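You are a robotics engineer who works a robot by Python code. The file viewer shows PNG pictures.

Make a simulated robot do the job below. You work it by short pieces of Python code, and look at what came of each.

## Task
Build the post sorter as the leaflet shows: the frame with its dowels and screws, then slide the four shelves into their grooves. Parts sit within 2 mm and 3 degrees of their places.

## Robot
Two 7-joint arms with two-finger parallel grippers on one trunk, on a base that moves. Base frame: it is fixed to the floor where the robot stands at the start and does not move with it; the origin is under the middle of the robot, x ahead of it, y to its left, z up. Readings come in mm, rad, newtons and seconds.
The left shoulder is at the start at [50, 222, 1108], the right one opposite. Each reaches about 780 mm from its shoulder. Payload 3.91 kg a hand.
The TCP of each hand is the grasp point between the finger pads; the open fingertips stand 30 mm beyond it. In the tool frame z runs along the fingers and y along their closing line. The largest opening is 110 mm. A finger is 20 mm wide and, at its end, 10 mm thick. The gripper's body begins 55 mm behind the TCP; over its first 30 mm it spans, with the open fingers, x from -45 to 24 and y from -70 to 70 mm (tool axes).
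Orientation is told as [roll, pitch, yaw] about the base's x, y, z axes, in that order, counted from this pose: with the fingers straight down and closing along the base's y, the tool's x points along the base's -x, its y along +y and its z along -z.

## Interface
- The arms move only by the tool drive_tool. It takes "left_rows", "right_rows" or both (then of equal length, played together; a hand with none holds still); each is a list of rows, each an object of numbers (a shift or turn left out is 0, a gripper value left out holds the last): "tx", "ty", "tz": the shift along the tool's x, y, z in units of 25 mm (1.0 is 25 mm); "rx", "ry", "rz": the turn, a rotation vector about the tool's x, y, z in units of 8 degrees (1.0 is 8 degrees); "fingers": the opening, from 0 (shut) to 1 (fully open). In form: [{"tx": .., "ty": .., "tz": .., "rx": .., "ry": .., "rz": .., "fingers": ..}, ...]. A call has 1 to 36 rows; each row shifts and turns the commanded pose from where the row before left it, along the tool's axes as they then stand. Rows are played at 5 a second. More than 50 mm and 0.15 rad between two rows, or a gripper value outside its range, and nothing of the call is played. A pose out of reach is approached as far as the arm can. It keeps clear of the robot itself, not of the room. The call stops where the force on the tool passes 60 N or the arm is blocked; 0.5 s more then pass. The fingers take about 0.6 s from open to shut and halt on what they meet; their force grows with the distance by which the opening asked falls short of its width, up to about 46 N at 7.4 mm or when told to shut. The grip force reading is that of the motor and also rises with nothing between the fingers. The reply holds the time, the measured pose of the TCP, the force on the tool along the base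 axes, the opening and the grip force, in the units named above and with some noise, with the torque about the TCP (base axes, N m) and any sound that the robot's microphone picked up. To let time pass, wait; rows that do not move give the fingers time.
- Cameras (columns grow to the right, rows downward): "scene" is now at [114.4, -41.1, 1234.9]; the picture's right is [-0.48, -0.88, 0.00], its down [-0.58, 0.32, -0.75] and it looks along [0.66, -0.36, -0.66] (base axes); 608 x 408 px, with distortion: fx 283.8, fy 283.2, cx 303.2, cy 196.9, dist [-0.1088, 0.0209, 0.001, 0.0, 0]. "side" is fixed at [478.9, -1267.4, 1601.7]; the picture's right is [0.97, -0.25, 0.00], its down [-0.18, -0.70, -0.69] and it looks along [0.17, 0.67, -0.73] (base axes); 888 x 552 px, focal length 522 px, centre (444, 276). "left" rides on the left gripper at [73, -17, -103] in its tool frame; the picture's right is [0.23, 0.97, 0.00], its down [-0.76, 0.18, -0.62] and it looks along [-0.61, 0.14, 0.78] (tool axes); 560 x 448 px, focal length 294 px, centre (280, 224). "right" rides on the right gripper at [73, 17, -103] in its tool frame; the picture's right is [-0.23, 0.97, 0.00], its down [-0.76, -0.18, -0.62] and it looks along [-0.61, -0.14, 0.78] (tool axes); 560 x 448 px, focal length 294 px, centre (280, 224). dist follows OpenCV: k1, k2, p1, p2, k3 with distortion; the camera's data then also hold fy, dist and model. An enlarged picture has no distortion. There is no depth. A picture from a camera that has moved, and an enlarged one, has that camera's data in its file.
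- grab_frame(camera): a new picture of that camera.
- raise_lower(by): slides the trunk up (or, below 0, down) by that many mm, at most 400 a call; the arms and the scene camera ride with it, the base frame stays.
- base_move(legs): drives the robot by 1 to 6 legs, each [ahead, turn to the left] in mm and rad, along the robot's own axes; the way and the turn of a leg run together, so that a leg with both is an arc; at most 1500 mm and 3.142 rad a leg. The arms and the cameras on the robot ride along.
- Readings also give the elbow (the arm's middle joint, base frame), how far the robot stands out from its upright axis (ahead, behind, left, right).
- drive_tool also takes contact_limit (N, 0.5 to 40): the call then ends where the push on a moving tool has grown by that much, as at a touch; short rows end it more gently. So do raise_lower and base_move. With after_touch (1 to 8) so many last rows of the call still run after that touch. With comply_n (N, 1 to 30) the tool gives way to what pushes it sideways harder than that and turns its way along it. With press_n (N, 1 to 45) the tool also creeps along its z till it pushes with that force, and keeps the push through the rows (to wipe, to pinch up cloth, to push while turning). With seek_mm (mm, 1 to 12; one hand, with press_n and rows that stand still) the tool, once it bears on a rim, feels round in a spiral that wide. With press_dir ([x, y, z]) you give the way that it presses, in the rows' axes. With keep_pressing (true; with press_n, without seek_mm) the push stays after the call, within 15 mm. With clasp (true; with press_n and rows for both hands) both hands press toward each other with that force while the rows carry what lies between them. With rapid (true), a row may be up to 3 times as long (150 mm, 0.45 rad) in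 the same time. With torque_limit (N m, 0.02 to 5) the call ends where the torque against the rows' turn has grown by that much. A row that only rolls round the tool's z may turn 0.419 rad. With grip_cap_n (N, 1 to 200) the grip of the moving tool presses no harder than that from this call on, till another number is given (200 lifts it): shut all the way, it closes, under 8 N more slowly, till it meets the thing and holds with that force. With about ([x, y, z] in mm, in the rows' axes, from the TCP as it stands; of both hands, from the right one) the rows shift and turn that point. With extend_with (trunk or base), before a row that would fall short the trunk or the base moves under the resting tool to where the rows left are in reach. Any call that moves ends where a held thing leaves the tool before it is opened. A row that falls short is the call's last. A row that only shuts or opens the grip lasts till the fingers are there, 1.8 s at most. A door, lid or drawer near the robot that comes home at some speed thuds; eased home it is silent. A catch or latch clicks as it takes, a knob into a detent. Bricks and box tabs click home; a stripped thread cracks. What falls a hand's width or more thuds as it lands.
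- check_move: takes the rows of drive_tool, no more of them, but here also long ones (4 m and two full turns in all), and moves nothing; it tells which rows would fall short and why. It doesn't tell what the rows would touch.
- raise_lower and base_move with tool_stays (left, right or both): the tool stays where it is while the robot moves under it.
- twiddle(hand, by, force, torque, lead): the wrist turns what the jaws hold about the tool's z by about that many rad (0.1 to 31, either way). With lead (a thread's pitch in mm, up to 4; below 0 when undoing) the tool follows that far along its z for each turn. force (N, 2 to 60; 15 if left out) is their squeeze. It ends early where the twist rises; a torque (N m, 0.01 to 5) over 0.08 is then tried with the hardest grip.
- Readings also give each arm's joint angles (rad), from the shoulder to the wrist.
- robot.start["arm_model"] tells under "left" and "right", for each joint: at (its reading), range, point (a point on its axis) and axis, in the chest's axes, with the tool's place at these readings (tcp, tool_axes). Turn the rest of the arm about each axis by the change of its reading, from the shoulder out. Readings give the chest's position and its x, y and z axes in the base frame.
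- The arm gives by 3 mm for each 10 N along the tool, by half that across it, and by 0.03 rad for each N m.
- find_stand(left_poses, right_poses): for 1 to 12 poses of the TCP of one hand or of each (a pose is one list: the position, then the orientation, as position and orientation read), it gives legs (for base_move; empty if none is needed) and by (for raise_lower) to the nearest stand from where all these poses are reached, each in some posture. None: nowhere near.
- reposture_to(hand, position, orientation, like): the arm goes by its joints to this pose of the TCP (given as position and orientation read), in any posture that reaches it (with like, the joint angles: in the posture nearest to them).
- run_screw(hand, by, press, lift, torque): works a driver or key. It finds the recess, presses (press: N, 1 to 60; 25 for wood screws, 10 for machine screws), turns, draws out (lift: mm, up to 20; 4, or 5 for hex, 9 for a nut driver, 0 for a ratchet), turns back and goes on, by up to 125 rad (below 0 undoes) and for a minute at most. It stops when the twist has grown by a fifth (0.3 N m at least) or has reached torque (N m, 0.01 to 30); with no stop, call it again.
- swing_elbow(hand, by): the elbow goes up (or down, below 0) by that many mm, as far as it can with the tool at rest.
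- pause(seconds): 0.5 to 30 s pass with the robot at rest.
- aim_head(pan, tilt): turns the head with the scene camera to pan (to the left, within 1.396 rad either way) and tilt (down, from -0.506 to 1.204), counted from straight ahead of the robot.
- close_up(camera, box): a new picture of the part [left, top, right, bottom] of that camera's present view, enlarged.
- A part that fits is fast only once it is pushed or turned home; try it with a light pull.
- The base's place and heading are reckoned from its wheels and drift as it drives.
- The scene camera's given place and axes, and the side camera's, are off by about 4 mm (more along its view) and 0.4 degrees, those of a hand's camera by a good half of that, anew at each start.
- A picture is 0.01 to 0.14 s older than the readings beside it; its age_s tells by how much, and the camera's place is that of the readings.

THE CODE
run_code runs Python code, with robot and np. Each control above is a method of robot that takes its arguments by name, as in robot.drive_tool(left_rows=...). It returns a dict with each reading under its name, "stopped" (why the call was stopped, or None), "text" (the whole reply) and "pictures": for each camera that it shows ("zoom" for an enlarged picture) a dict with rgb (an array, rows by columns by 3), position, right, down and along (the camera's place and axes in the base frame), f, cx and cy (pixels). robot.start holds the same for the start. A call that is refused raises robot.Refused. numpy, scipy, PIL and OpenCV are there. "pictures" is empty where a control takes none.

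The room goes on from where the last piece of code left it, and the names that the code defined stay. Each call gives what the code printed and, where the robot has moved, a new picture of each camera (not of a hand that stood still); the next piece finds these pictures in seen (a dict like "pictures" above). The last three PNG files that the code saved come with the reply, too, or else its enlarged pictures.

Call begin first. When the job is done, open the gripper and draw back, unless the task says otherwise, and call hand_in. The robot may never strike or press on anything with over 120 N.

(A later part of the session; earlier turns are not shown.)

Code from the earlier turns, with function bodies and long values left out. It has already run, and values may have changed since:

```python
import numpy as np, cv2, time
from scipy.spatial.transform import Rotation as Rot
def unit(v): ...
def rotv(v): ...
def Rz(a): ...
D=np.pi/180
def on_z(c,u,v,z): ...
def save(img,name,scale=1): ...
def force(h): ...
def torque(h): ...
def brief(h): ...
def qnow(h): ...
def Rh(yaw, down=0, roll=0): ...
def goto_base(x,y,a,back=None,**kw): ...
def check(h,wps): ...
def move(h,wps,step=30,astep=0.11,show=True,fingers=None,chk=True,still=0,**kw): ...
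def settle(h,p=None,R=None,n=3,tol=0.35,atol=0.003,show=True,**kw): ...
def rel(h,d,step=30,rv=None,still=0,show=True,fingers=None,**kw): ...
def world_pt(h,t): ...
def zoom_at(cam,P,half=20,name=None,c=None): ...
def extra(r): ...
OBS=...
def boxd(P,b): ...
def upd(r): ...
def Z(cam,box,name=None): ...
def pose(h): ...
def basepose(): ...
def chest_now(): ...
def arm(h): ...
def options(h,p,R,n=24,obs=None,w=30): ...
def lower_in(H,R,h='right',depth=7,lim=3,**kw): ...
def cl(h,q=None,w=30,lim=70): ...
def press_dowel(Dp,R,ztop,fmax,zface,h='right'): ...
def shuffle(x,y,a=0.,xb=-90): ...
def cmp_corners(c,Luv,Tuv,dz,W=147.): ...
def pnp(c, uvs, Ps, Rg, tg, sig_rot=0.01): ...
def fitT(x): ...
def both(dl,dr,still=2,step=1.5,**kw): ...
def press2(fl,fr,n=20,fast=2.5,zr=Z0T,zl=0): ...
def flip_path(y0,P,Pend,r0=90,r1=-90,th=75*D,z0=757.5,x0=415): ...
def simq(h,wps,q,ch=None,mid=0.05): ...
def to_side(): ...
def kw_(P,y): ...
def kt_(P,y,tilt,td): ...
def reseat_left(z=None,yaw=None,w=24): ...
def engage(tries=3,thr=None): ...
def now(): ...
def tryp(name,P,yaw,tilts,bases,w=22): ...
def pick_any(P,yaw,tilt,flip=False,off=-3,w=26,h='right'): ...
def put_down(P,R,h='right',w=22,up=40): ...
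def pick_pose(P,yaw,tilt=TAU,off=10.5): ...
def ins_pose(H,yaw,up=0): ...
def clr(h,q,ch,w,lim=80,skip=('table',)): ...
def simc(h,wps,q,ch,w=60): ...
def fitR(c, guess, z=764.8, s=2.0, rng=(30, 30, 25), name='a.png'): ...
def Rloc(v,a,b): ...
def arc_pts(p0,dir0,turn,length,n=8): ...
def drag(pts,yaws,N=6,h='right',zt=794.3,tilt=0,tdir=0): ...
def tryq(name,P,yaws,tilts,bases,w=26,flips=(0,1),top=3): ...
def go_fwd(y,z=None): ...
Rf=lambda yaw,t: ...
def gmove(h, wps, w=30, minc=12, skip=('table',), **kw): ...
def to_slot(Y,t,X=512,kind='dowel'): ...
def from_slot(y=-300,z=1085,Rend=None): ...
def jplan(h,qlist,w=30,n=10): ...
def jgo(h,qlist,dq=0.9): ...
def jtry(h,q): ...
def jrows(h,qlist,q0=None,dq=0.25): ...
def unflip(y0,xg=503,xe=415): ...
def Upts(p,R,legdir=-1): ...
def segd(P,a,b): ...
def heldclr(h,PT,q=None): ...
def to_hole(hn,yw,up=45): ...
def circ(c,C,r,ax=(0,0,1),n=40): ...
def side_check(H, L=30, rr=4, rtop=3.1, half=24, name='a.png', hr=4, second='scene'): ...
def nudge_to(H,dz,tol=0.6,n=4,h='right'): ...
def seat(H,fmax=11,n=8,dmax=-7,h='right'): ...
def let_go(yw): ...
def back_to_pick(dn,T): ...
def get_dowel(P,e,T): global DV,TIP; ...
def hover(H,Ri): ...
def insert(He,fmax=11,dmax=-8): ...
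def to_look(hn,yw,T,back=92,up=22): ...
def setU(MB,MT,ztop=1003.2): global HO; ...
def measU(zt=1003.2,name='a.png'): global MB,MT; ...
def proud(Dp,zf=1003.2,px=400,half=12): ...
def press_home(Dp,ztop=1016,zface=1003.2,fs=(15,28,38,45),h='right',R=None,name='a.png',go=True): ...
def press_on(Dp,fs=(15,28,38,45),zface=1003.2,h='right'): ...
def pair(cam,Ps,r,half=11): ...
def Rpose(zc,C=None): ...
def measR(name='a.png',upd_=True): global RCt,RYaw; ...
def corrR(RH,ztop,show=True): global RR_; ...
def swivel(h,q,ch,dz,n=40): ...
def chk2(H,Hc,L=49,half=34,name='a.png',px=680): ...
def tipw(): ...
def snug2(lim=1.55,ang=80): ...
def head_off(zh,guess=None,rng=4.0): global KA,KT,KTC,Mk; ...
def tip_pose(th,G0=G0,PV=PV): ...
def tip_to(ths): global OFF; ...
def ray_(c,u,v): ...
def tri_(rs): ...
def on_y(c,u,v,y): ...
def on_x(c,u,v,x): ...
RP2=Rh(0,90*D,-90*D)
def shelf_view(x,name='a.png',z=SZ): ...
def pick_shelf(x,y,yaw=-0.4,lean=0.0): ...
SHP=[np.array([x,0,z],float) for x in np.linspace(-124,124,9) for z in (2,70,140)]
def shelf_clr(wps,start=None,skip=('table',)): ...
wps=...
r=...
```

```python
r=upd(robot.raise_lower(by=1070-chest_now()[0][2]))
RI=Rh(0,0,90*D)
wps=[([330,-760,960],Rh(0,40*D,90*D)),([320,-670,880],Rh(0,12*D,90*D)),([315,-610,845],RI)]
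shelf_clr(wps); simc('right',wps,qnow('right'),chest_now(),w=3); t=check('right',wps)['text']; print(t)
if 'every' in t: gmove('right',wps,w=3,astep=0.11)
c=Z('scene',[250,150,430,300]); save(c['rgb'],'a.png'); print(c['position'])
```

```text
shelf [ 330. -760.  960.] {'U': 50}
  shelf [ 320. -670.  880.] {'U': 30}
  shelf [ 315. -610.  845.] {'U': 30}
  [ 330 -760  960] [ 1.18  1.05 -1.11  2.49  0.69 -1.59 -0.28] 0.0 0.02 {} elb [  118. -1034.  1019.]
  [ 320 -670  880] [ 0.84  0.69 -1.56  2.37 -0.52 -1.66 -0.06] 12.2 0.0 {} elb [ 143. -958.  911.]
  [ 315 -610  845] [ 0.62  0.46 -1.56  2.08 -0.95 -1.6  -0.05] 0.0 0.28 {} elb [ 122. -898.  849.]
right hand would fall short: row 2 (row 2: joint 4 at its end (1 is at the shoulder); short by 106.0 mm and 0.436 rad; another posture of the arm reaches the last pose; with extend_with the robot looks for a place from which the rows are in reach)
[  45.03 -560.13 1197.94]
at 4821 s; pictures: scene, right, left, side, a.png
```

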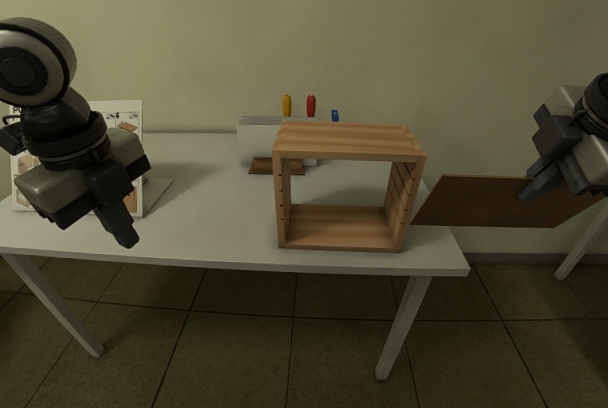

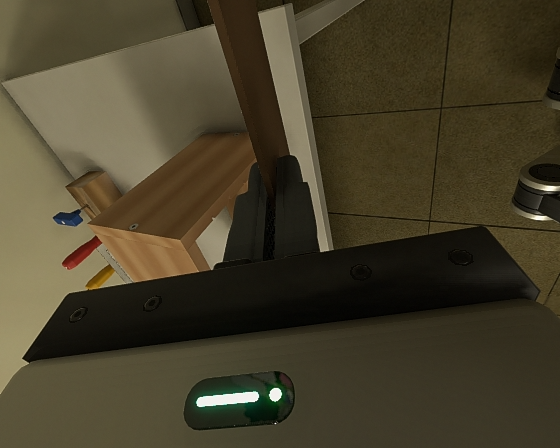

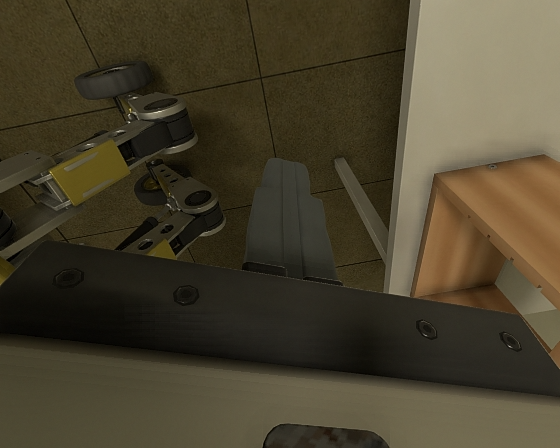

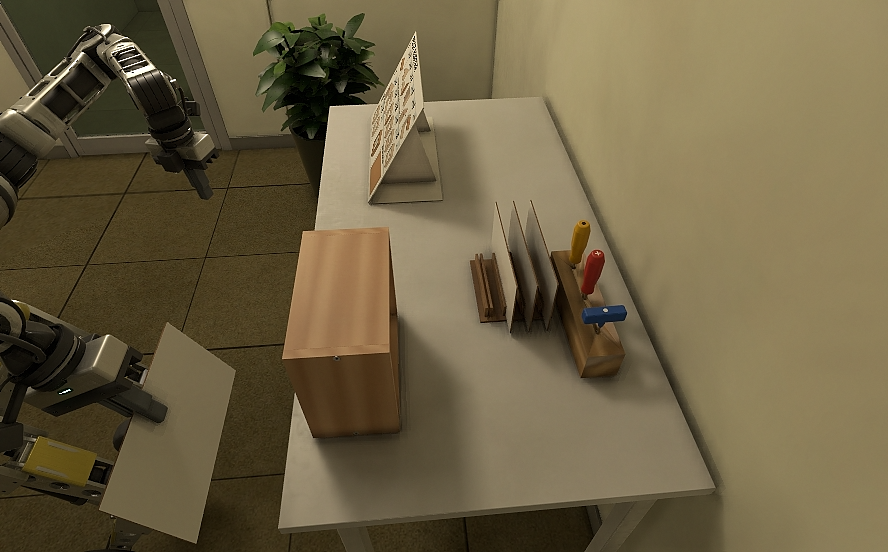

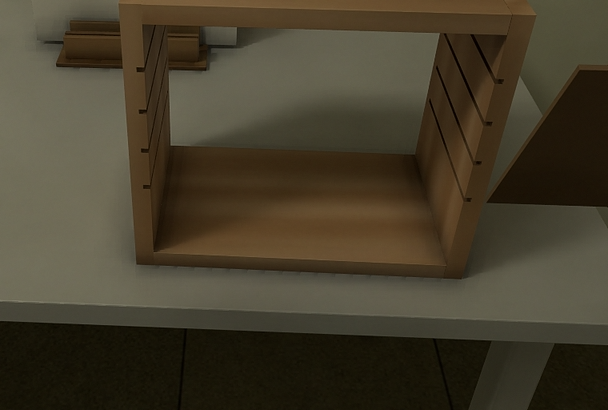

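```python
print([np.round(on_z(c,*uv,z),1) for uv,z in (((136,264),750),((465,278),750),((120,4),986),((536,14),986))])
def front_ortho(c,O,ey,y0,y1,z0,z1,s=10):
    # picture of the vertical plane through O along ey; columns run from y1 (left) to y0, rows from z1 down to z0
    ys=y1-(np.arange(int((y1-y0)*s))+0.5)/s; zs=z1-(np.arange(int((z1-z0)*s))+0.5)/s
    P=O[None,None,:]+ys[None,:,None]*ey+zs[:,None,None]*np.array([0,0,1.])-c['position']
    w=P@c['along']; u=c['cx']+c['f']*(P@c['right'])/w; v=c['cy']+c['f']*(P@c['down'])/w
    return cv2.remap(c['rgb'],u.astype(np.float32),v.astype(np.float32),cv2.INTER_CUBIC)
A=on_z(c,136,264,750); B=on_z(c,465,278,750); BO=(A+B)/2; BO[2]=750; EY=unit(A-B); EX=np.array([EY[1],-EY[0],0]); print(BO,np.linalg.norm(A-B),np.degrees(np.arctan2(EX[1],EX[0])))
def gain(im,t=150): return np.clip(im.astype(np.float32)*t/np.percentile(im.max(2),80),0,255).astype(np.uint8)
def grid(im,y1,z1,s,st=10):
    im=im.copy(); H,W=im.shape[:2]
    for y in np.arange(np.floor(y1/st)*st,y1-W/s,-st):
        u=int((y1-y)*s); cv2.line(im,(u,0),(u,12),(0,255,255),1); cv2.putText(im,str(int(y)),(u+2,24),0,0.38,(255,255,0),1)
    for z in np.arange(np.floor(z1/st)*st,z1-H/s,-st):
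        v=int((z1-z)*s); cv2.line(im,(0,v),(12,v),(0,255,255),1); cv2.putText(im,str(int(z)),(14,v+4),0,0.38,(255,255,0),1)
    return im
ims=[]
for sg in (1,-1):
    for zc in (40,120,200):
        cz=zoom_at('scene',BO+sg*124*EY+[0,0,zc],45); y1=sg*124+22
        ims.append(grid(gain(front_ortho(cz,BO,EY,y1-44,y1,zc-46,zc+46,5)),y1,zc+46,5))
save(np.hstack(ims),'a.png')
```

```text
[array([ 485.7, -478.5,  750. ]), array([ 485.4, -747.2,  750. ]), array([ 485.4, -480.4,  986. ]), array([ 485.8, -745.1,  986. ])]
[ 485.56 -612.85  750.  ] 268.66119530181527 -0.04921010996913318
at 4821 s; pictures: a.png
```

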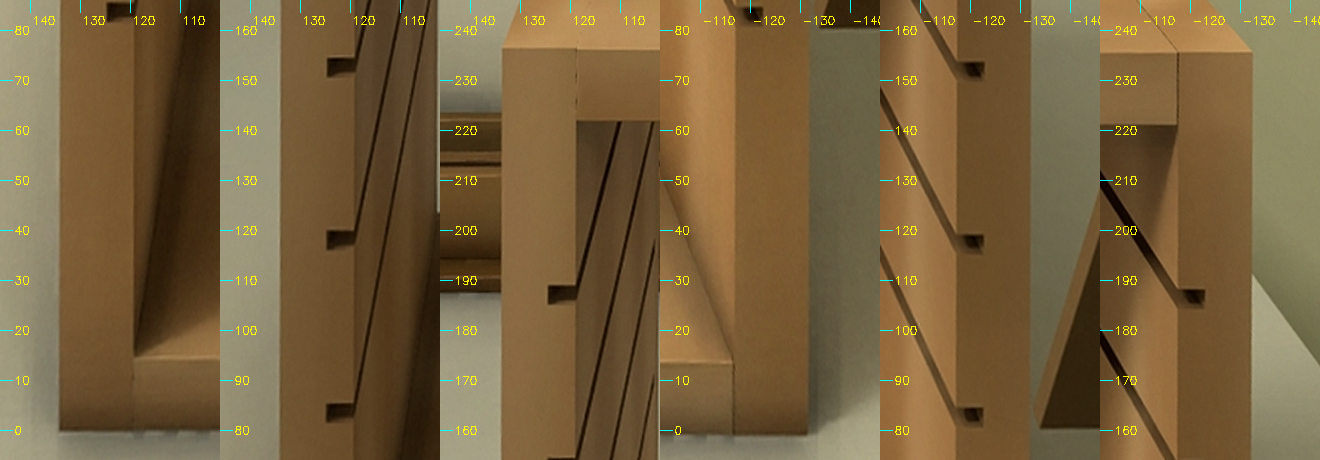

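```python
GZ=[83.5,118.,152.5,187.]
wps=[([360,-800,930],Rh(0,62*D,90*D)),([335,-720,870],Rh(0,35*D,90*D)),([320,-650,840],Rh(0,12*D,90*D)),([322,-611,830],RI)]
shelf_clr(wps,skip=()); simc('right',wps,qnow('right'),chest_now(),w=3); t=check('right',wps)['text']; print(t)
if 'every' in t: gmove('right',wps,w=3,astep=0.11)
```

```text
shelf [ 360. -800.  930.] {'table': 61, 'U': 61}
  shelf [ 335. -720.  870.] {'table': 40, 'U': 37}
  shelf [ 320. -650.  840.] {'table': 41, 'U': 30}
  shelf [ 322. -611.  830.] {'table': 63, 'U': 25}
  [ 360 -800  930] [ 1.24  1.06 -1.09  2.16  1.12 -1.56 -0.55] 0.0 0.29 {} elb [  118. -1035.  1029.]
  [ 335 -720  870] [ 0.99  0.9  -1.38  2.41  0.17 -1.53 -0.12] 0.0 0.1 {} elb [  132. -1005.   966.]
  [ 320 -650  840] [ 0.73  0.61 -1.57  2.24 -0.63 -1.62 -0.03] 0.0 0.15 {} elb [ 133. -938.  883.]
  [ 322 -611  830] [ 0.6   0.46 -1.55  2.03 -0.97 -1.56 -0.  ] 0.0 0.37 {} elb [ 118. -899.  846.]
every row is in reach
right p=[323.2, -612.2, 831.2] z=[1.0, -0.004, -0.002] x=[-0.004, -1.0, -0.001] F=[-0.2, -0.2, -0.3] T=[0.01, 0.08, 0.01] w=2.3 g=45.8 [ 0.78  0.45 -1.72  2.03 -0.86 -1.69  0.09] {}
at 4826 s; pictures: scene, right, side
```

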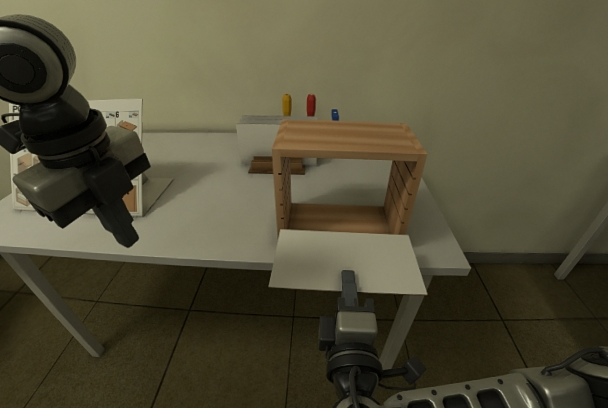

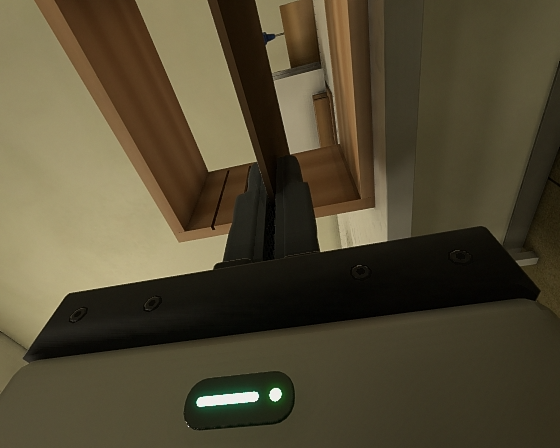

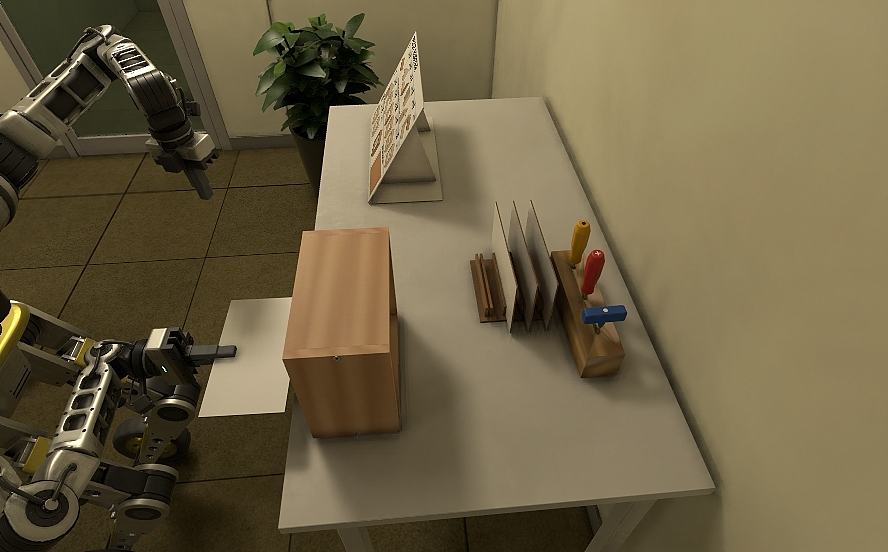

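```python
def mouths(k,name='a.png',s=20,half=15,cam='scene'):
    ims=[]; global MV; MV=[]
    for sg in (1,-1):
        cz=zoom_at(cam,BO+sg*122*EY+[0,0,GZ[k]],18); y1=sg*122+half; MV.append(cz)
        ims.append(grid(gain(front_ortho(cz,BO,EY,y1-2*half,y1,GZ[k]-half,GZ[k]+half,s),170),y1,GZ[k]+half,s,st=5))
    save(np.hstack(ims),name)
def lead(): return [world_pt('right',[x,0,140]) for x in (-124,124)]
settle('right',[335,-612,829],RI,n=2,tol=0.8,atol=0.004)
r=rel('right',[22,0,0],step=1.0,contact_limit=1.5,still=2); print(np.round(lead(),1))
mouths(0)
```

```text
settled 1 err [0.46 0.37 0.4 ] 0.0076
STOP stopped in row 23 (right hand): the force on the tool changed by as much as was asked; the commanded pose now lies on the row's line, as far along as the tool got
right p=[352.7, -611.5, 827.9] z=[1.0, 0.006, 0.006] x=[0.006, -1.0, 0.002] F=[-0.5, -0.1, -1.2] T=[0.01, 0.02, 0.07] w=2.3 g=45.6
[[ 491.9 -486.7  828.5]
 [ 493.4 -734.7  829. ]]
at 4832 s; pictures: scene, right, side, a.png
```

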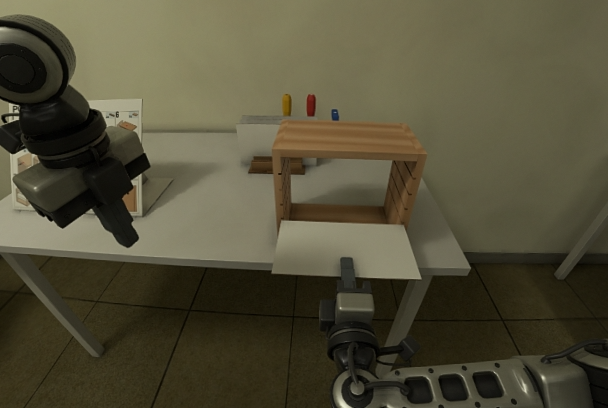

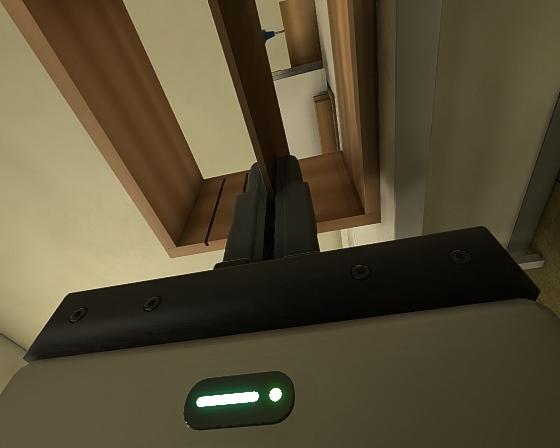

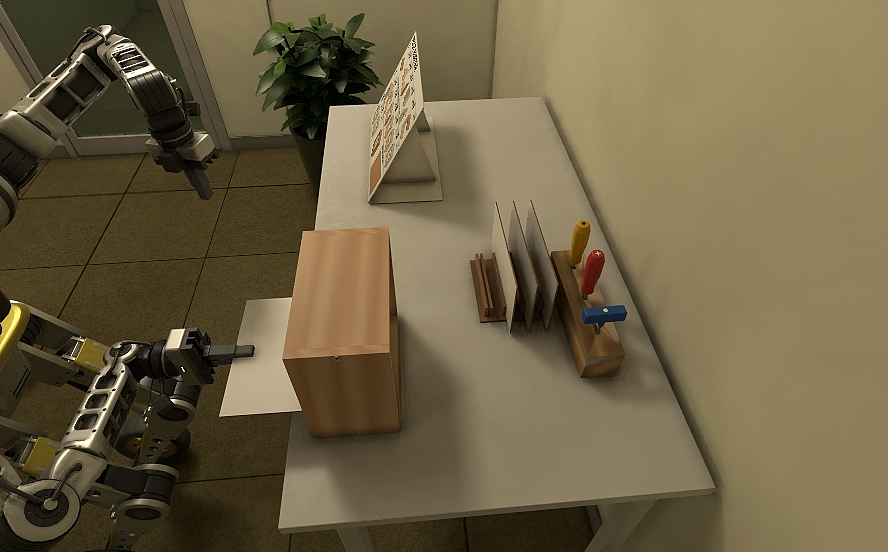

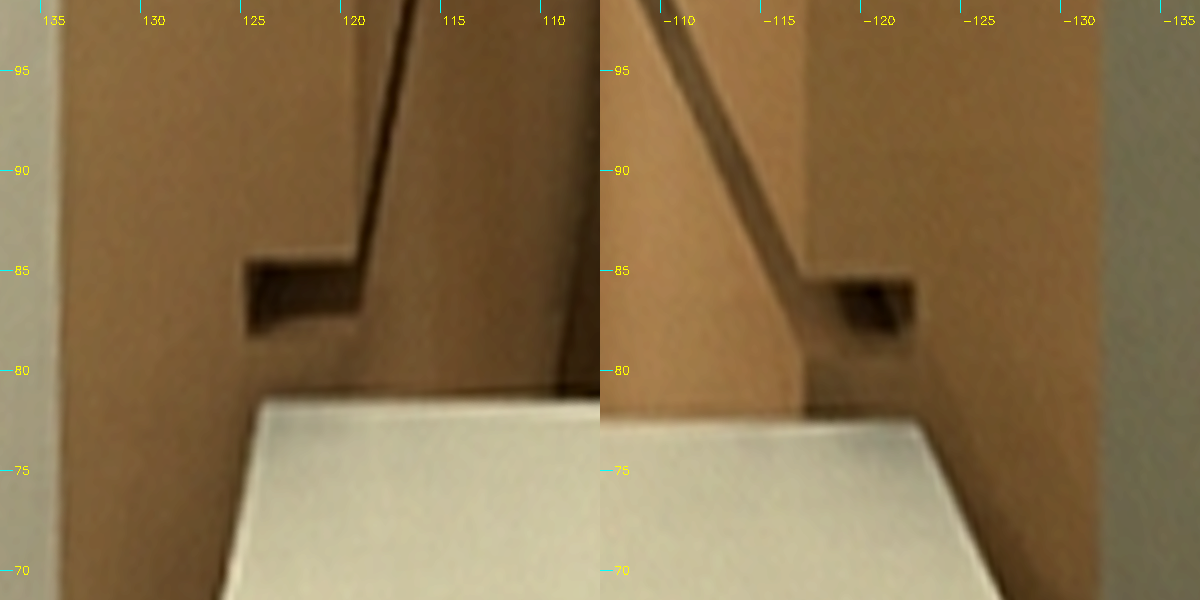

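```python
r=upd(robot.drive_tool(right_rows=[dict(tx=0.0)]*6,press_n=2.0)); print(brief('right'),extra(r)); print(np.round(lead(),1))
mouths(0)
```

```text
right p=[352.8, -611.3, 827.7] z=[1.0, 0.007, 0.004] x=[0.007, -1.0, -0.002] F=[-0.7, -0.6, -1.1] T=[-0.01, 0.03, 0.18] w=2.3 g=46.3 []
[[ 492.  -486.3  828.5]
 [ 493.7 -734.3  828. ]]
at 4834 s; pictures: scene, side, a.png
```

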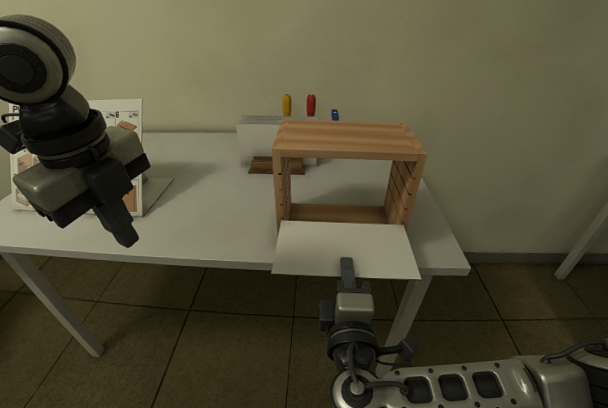

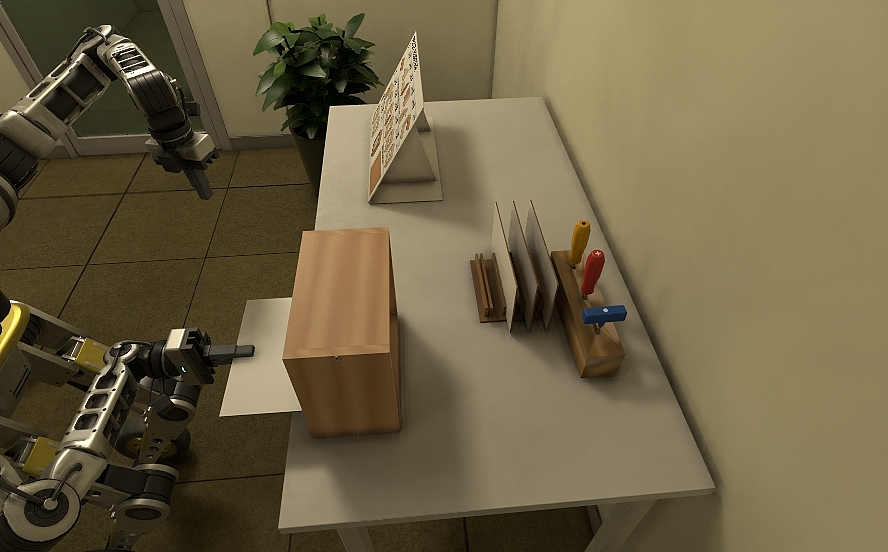

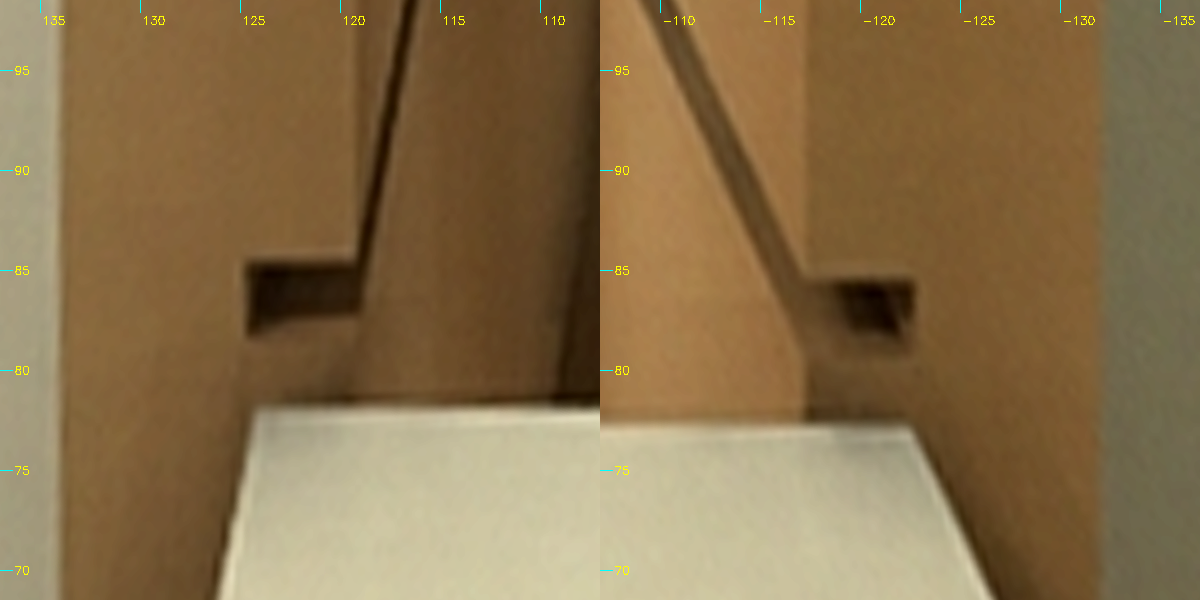

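```python
def wig(d=(0,0,0),rv=(0,0,0),n=3,still=4,pn=2.0,about=(0,0,140),**kw):
    R=pose('right')[1]; t=R.T@np.array(d,float)/25/n; w=R.T@np.array(rv,float)/8/n
    rows=[dict(tx=float(t[0]),ty=float(t[1]),tz=float(t[2]),rx=float(w[0]),ry=float(w[1]),rz=float(w[2])) for i in range(n)]+[dict(tx=0.0) for i in range(still)]
    if pn: kw['press_n']=float(pn)
    r=upd(robot.drive_tool(right_rows=rows,about=[float(v) for v in about],**kw)); L=lead()
    print('lead',np.round(L,1).tolist(),'F',np.round(force('right'),1),'T',np.round(torque('right'),2),extra(r)); return r
wig(rv=(0,0,0.3),pn=2.5); mouths(0,'a.png')
wig(rv=(0,0,0.3),pn=2.5); mouths(0,'b.png')
```

```text
lead [[492.0, -486.9, 828.7], [493.7, -734.9, 828.2]] F [-2.4  0.1 -0.7] T [-0.    0.08 -0.01] []
lead [[493.8, -488.4, 828.6], [495.7, -736.3, 828.6]] F [-1.7 -0.5 -0.9] T [-0.02  0.03 -0.22] []
at 4837 s; pictures: scene, side, a.png, b.png
```

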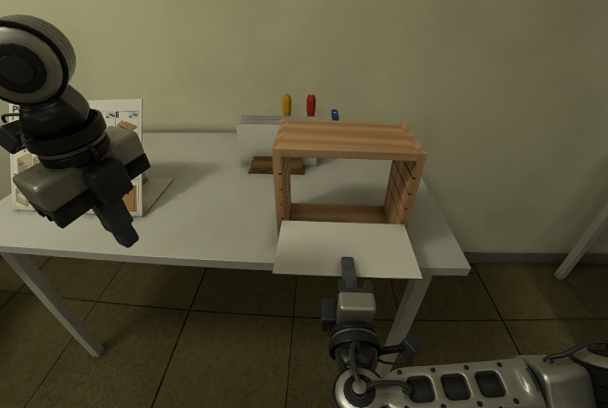

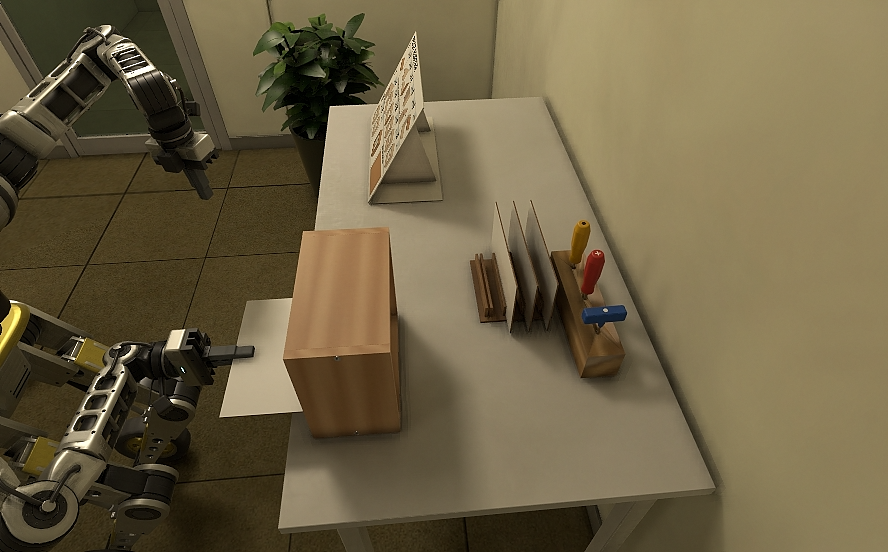

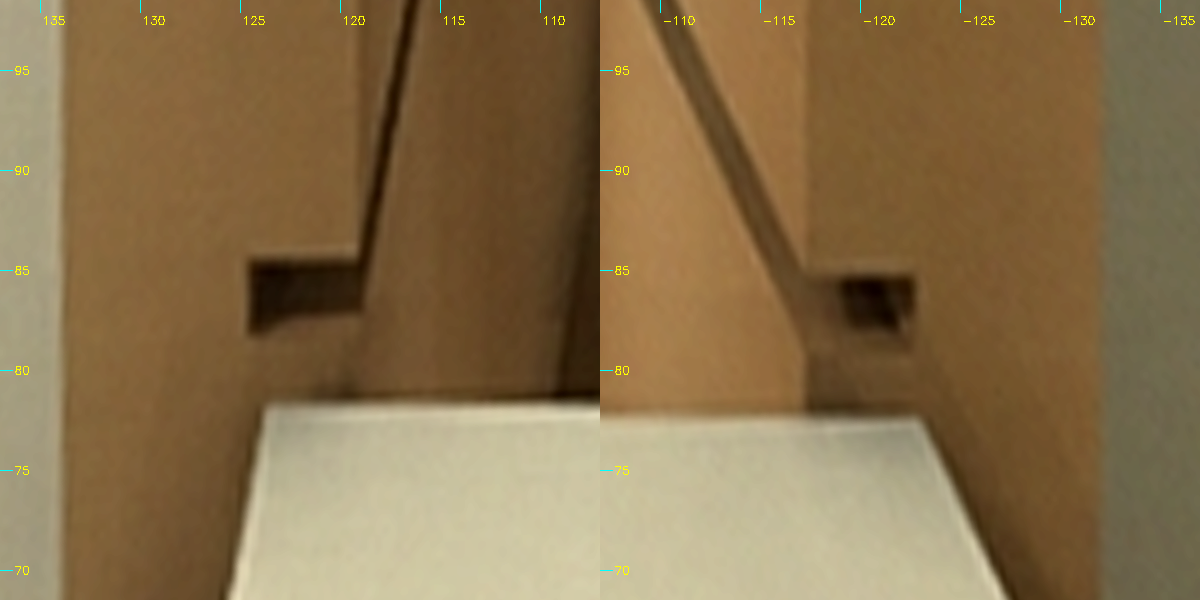

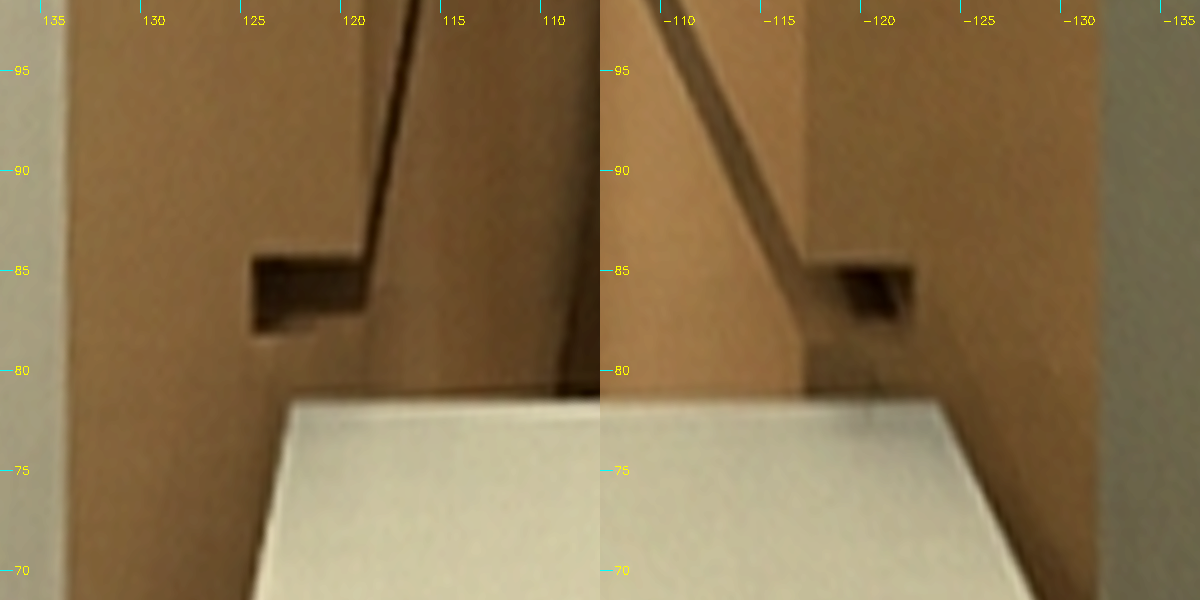

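```python
wig(d=(0,1.6,4.5),rv=(0,0,-0.25),n=5,pn=1.5); mouths(0,'a.png')
```

```text
lead [[494.3, -485.0, 833.8], [496.0, -733.0, 833.0]] F [-1.9 -0.3 -0.4] T [-0.03  0.02  0.21] []
at 4839 s; pictures: scene, right, side, a.png
```

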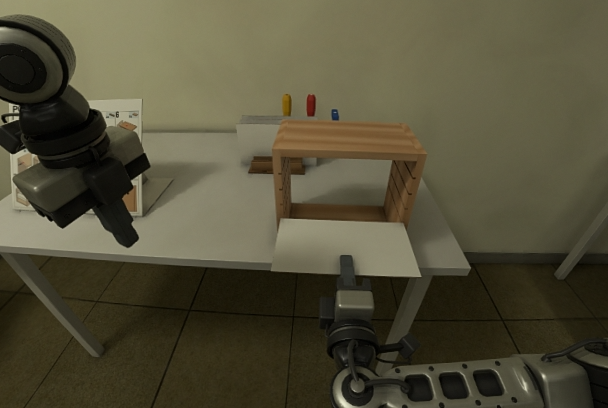

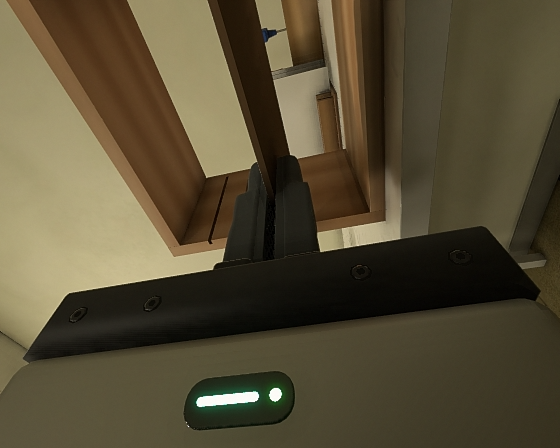

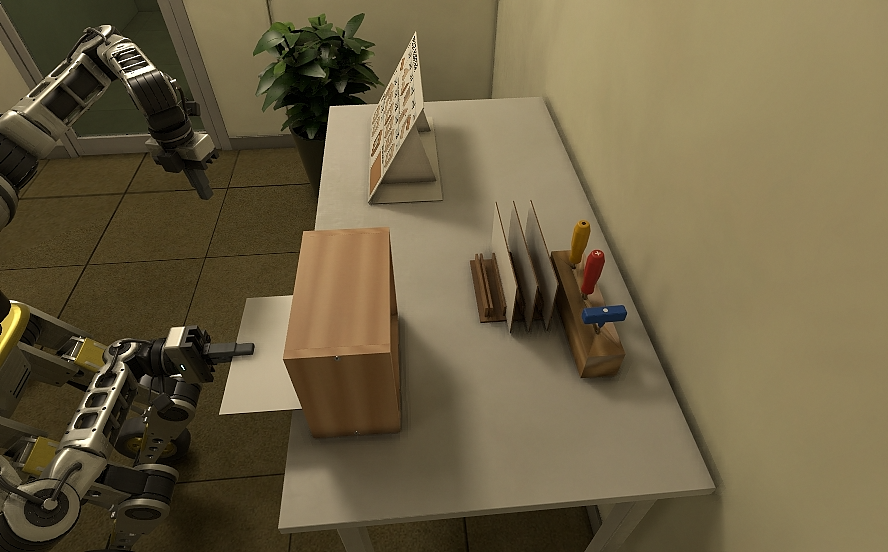

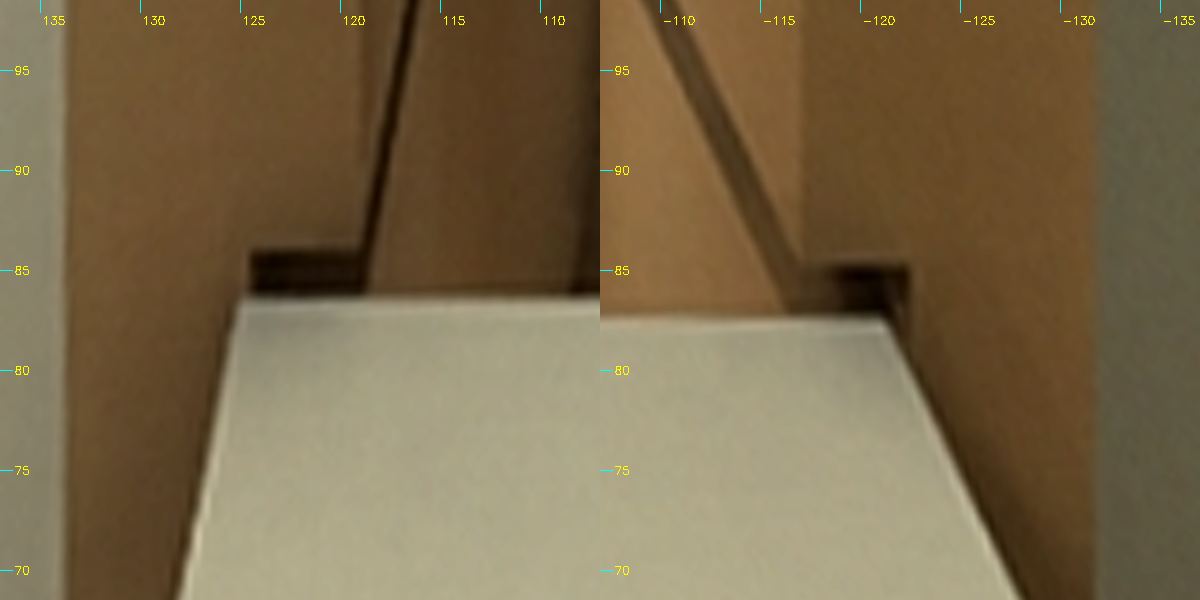

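```python
wig(d=(0,-0.8,1.9),rv=(0,0,0.08),n=5,pn=1.5); mouths(0,'a.png')
```

```text
lead [[494.6, -486.0, 835.0], [496.6, -734.0, 834.5]] F [-1.6  0.  -1.8] T [ 0.04  0.1  -0.15] []
at 4841 s; pictures: scene, side, a.png
```

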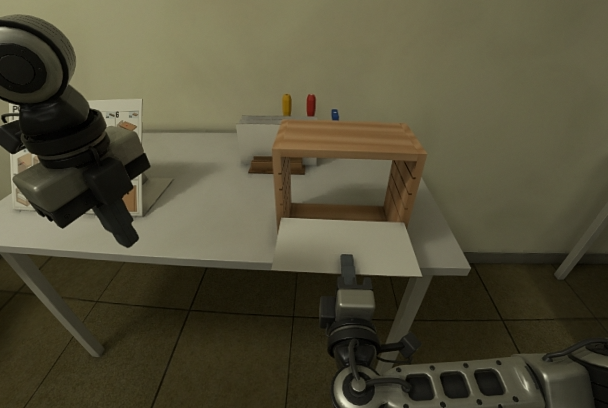

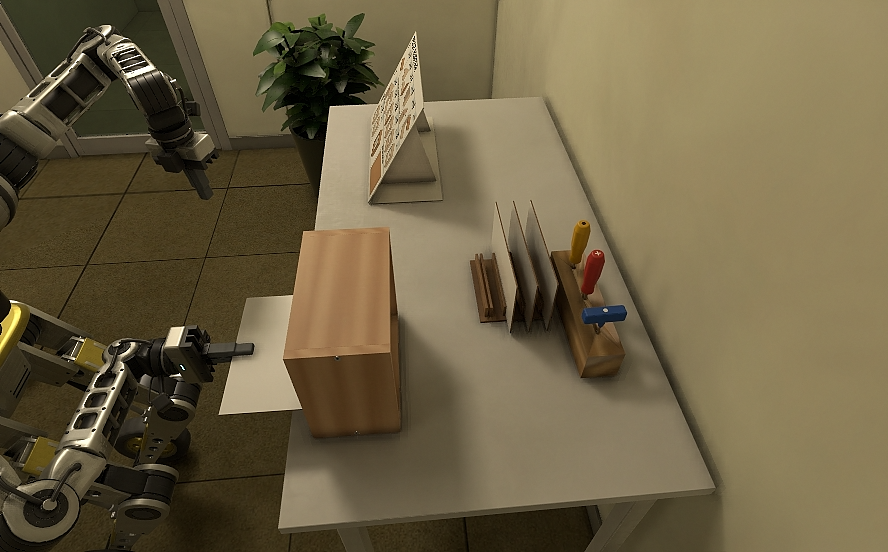

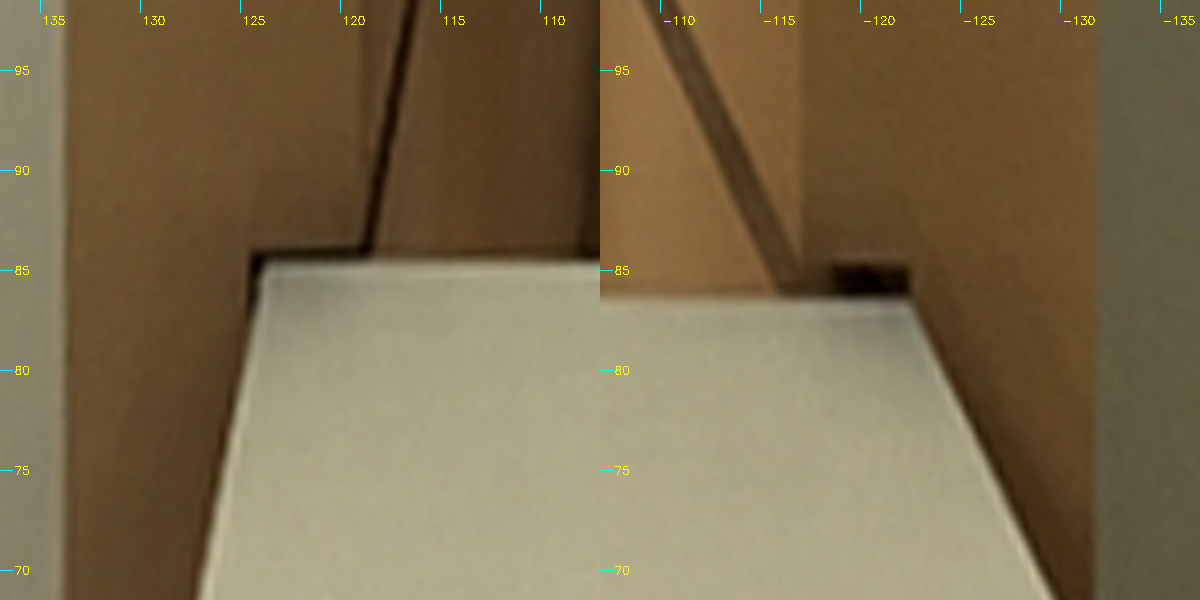

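```python
wig(d=(0,0.35,0.6),rv=(-0.3,0,0),n=4,pn=1.5); mouths(0,'a.png')
```

```text
lead [[494.3, -487.1, 833.4], [496.7, -735.1, 834.4]] F [-0.4  0.6 -0.8] T [ 0.05  0.09 -0.19] []
at 4843 s; pictures: scene, side, a.png
```

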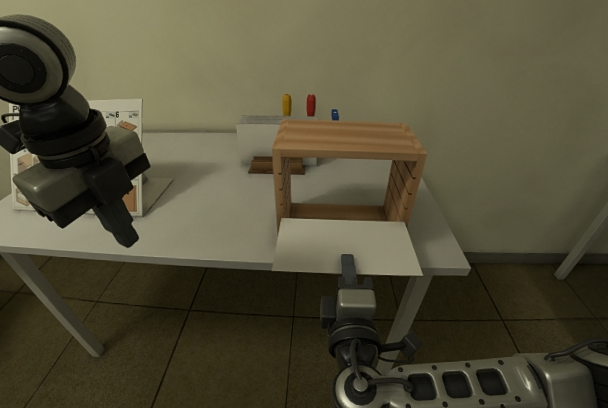

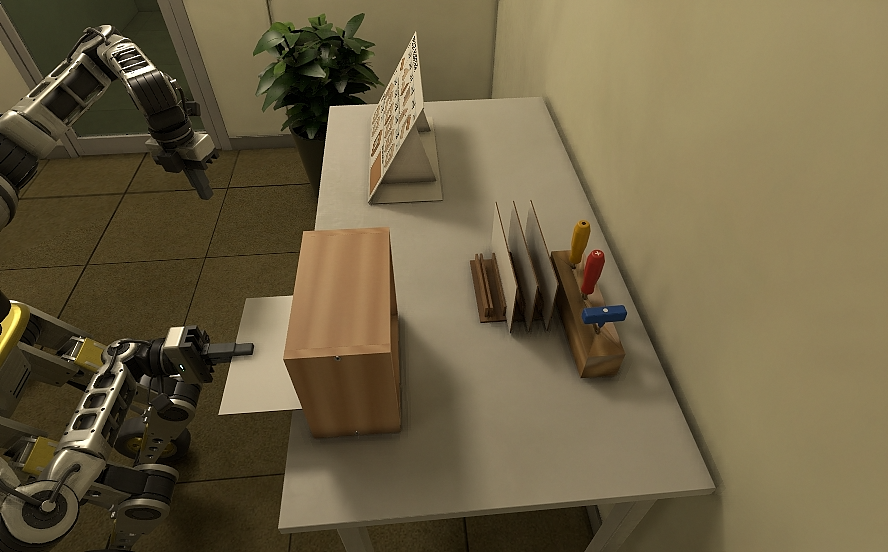

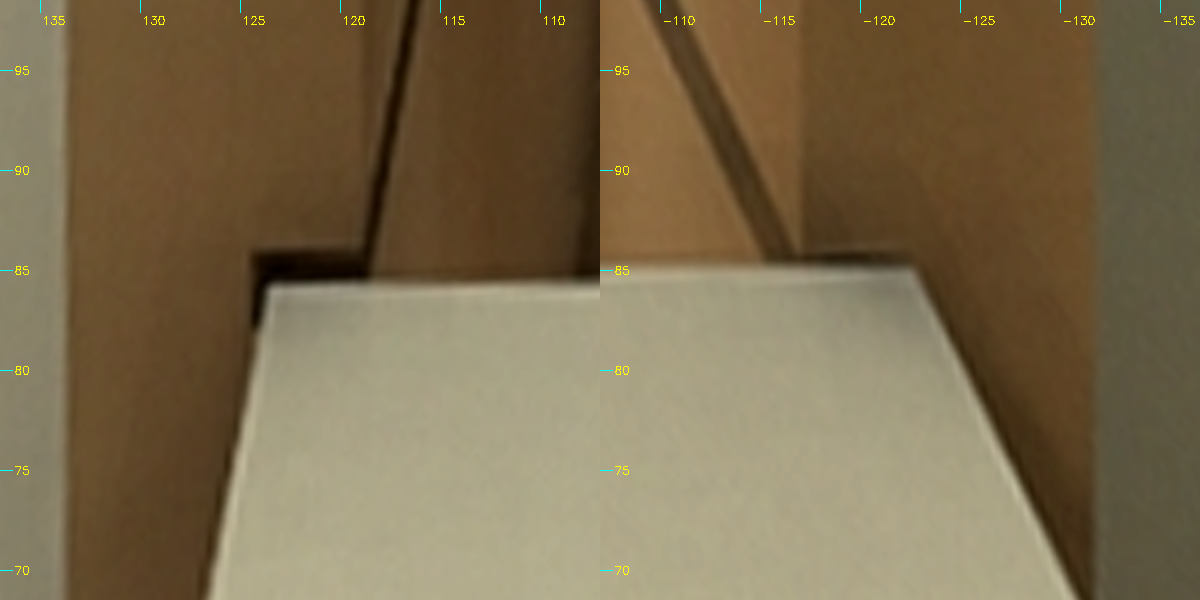

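```python
wig(d=(0,0.7,0.35),rv=(0.08,0,-0.08),n=4,pn=1.5); mouths(0,'a.png')
```

```text
lead [[494.4, -486.0, 835.1], [498.3, -734.0, 836.1]] F [-2.  -1.4 -1.9] T [0.02 0.   0.07] []
at 4845 s; pictures: scene, side, a.png
```

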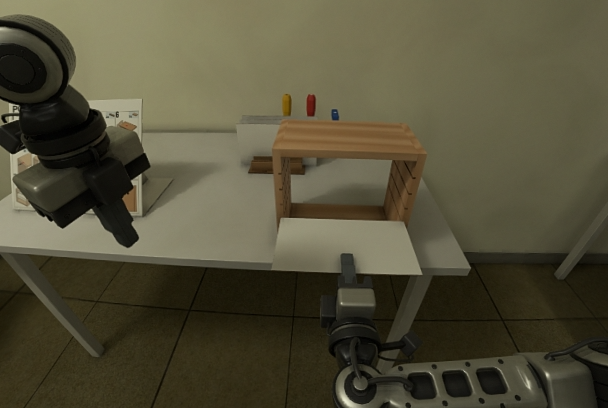

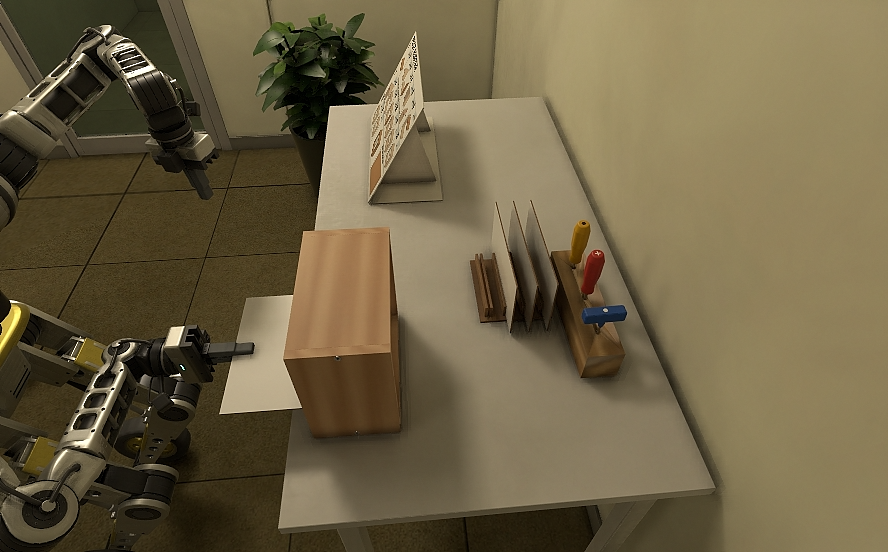

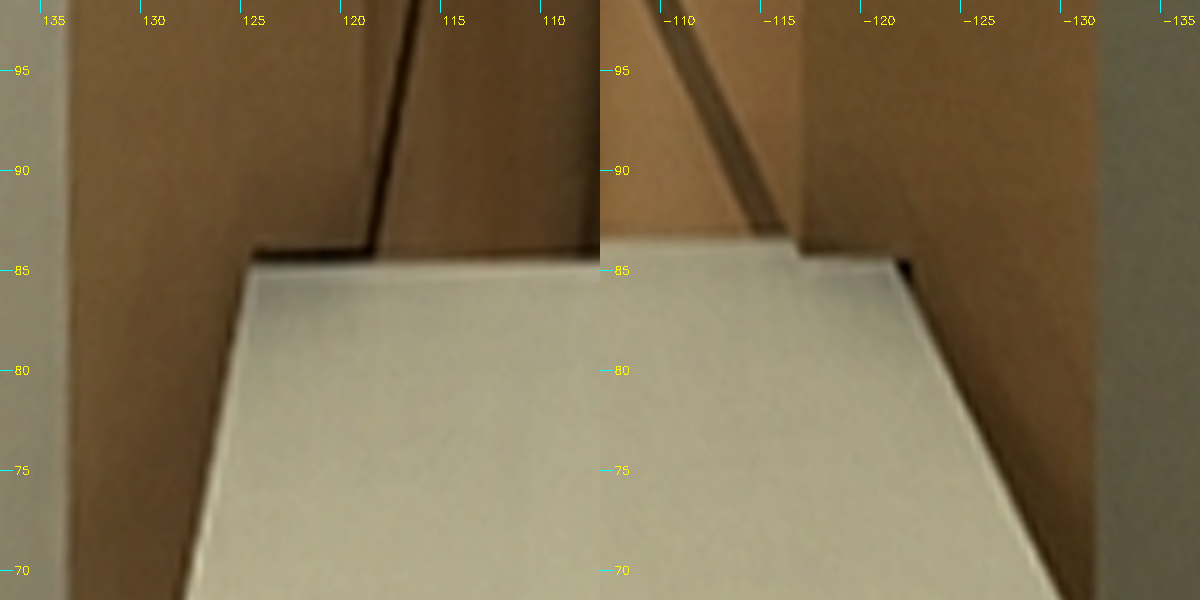

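```python
wig(d=(0,-0.65,0.15),n=3,pn=1.5); mouths(0,'a.png')
```

```text
lead [[494.5, -485.8, 835.2], [499.2, -733.8, 836.0]] F [-1.7 -0.1 -1.5] T [0.06 0.07 0.07] []
at 4846 s; pictures: scene, side, a.png
```

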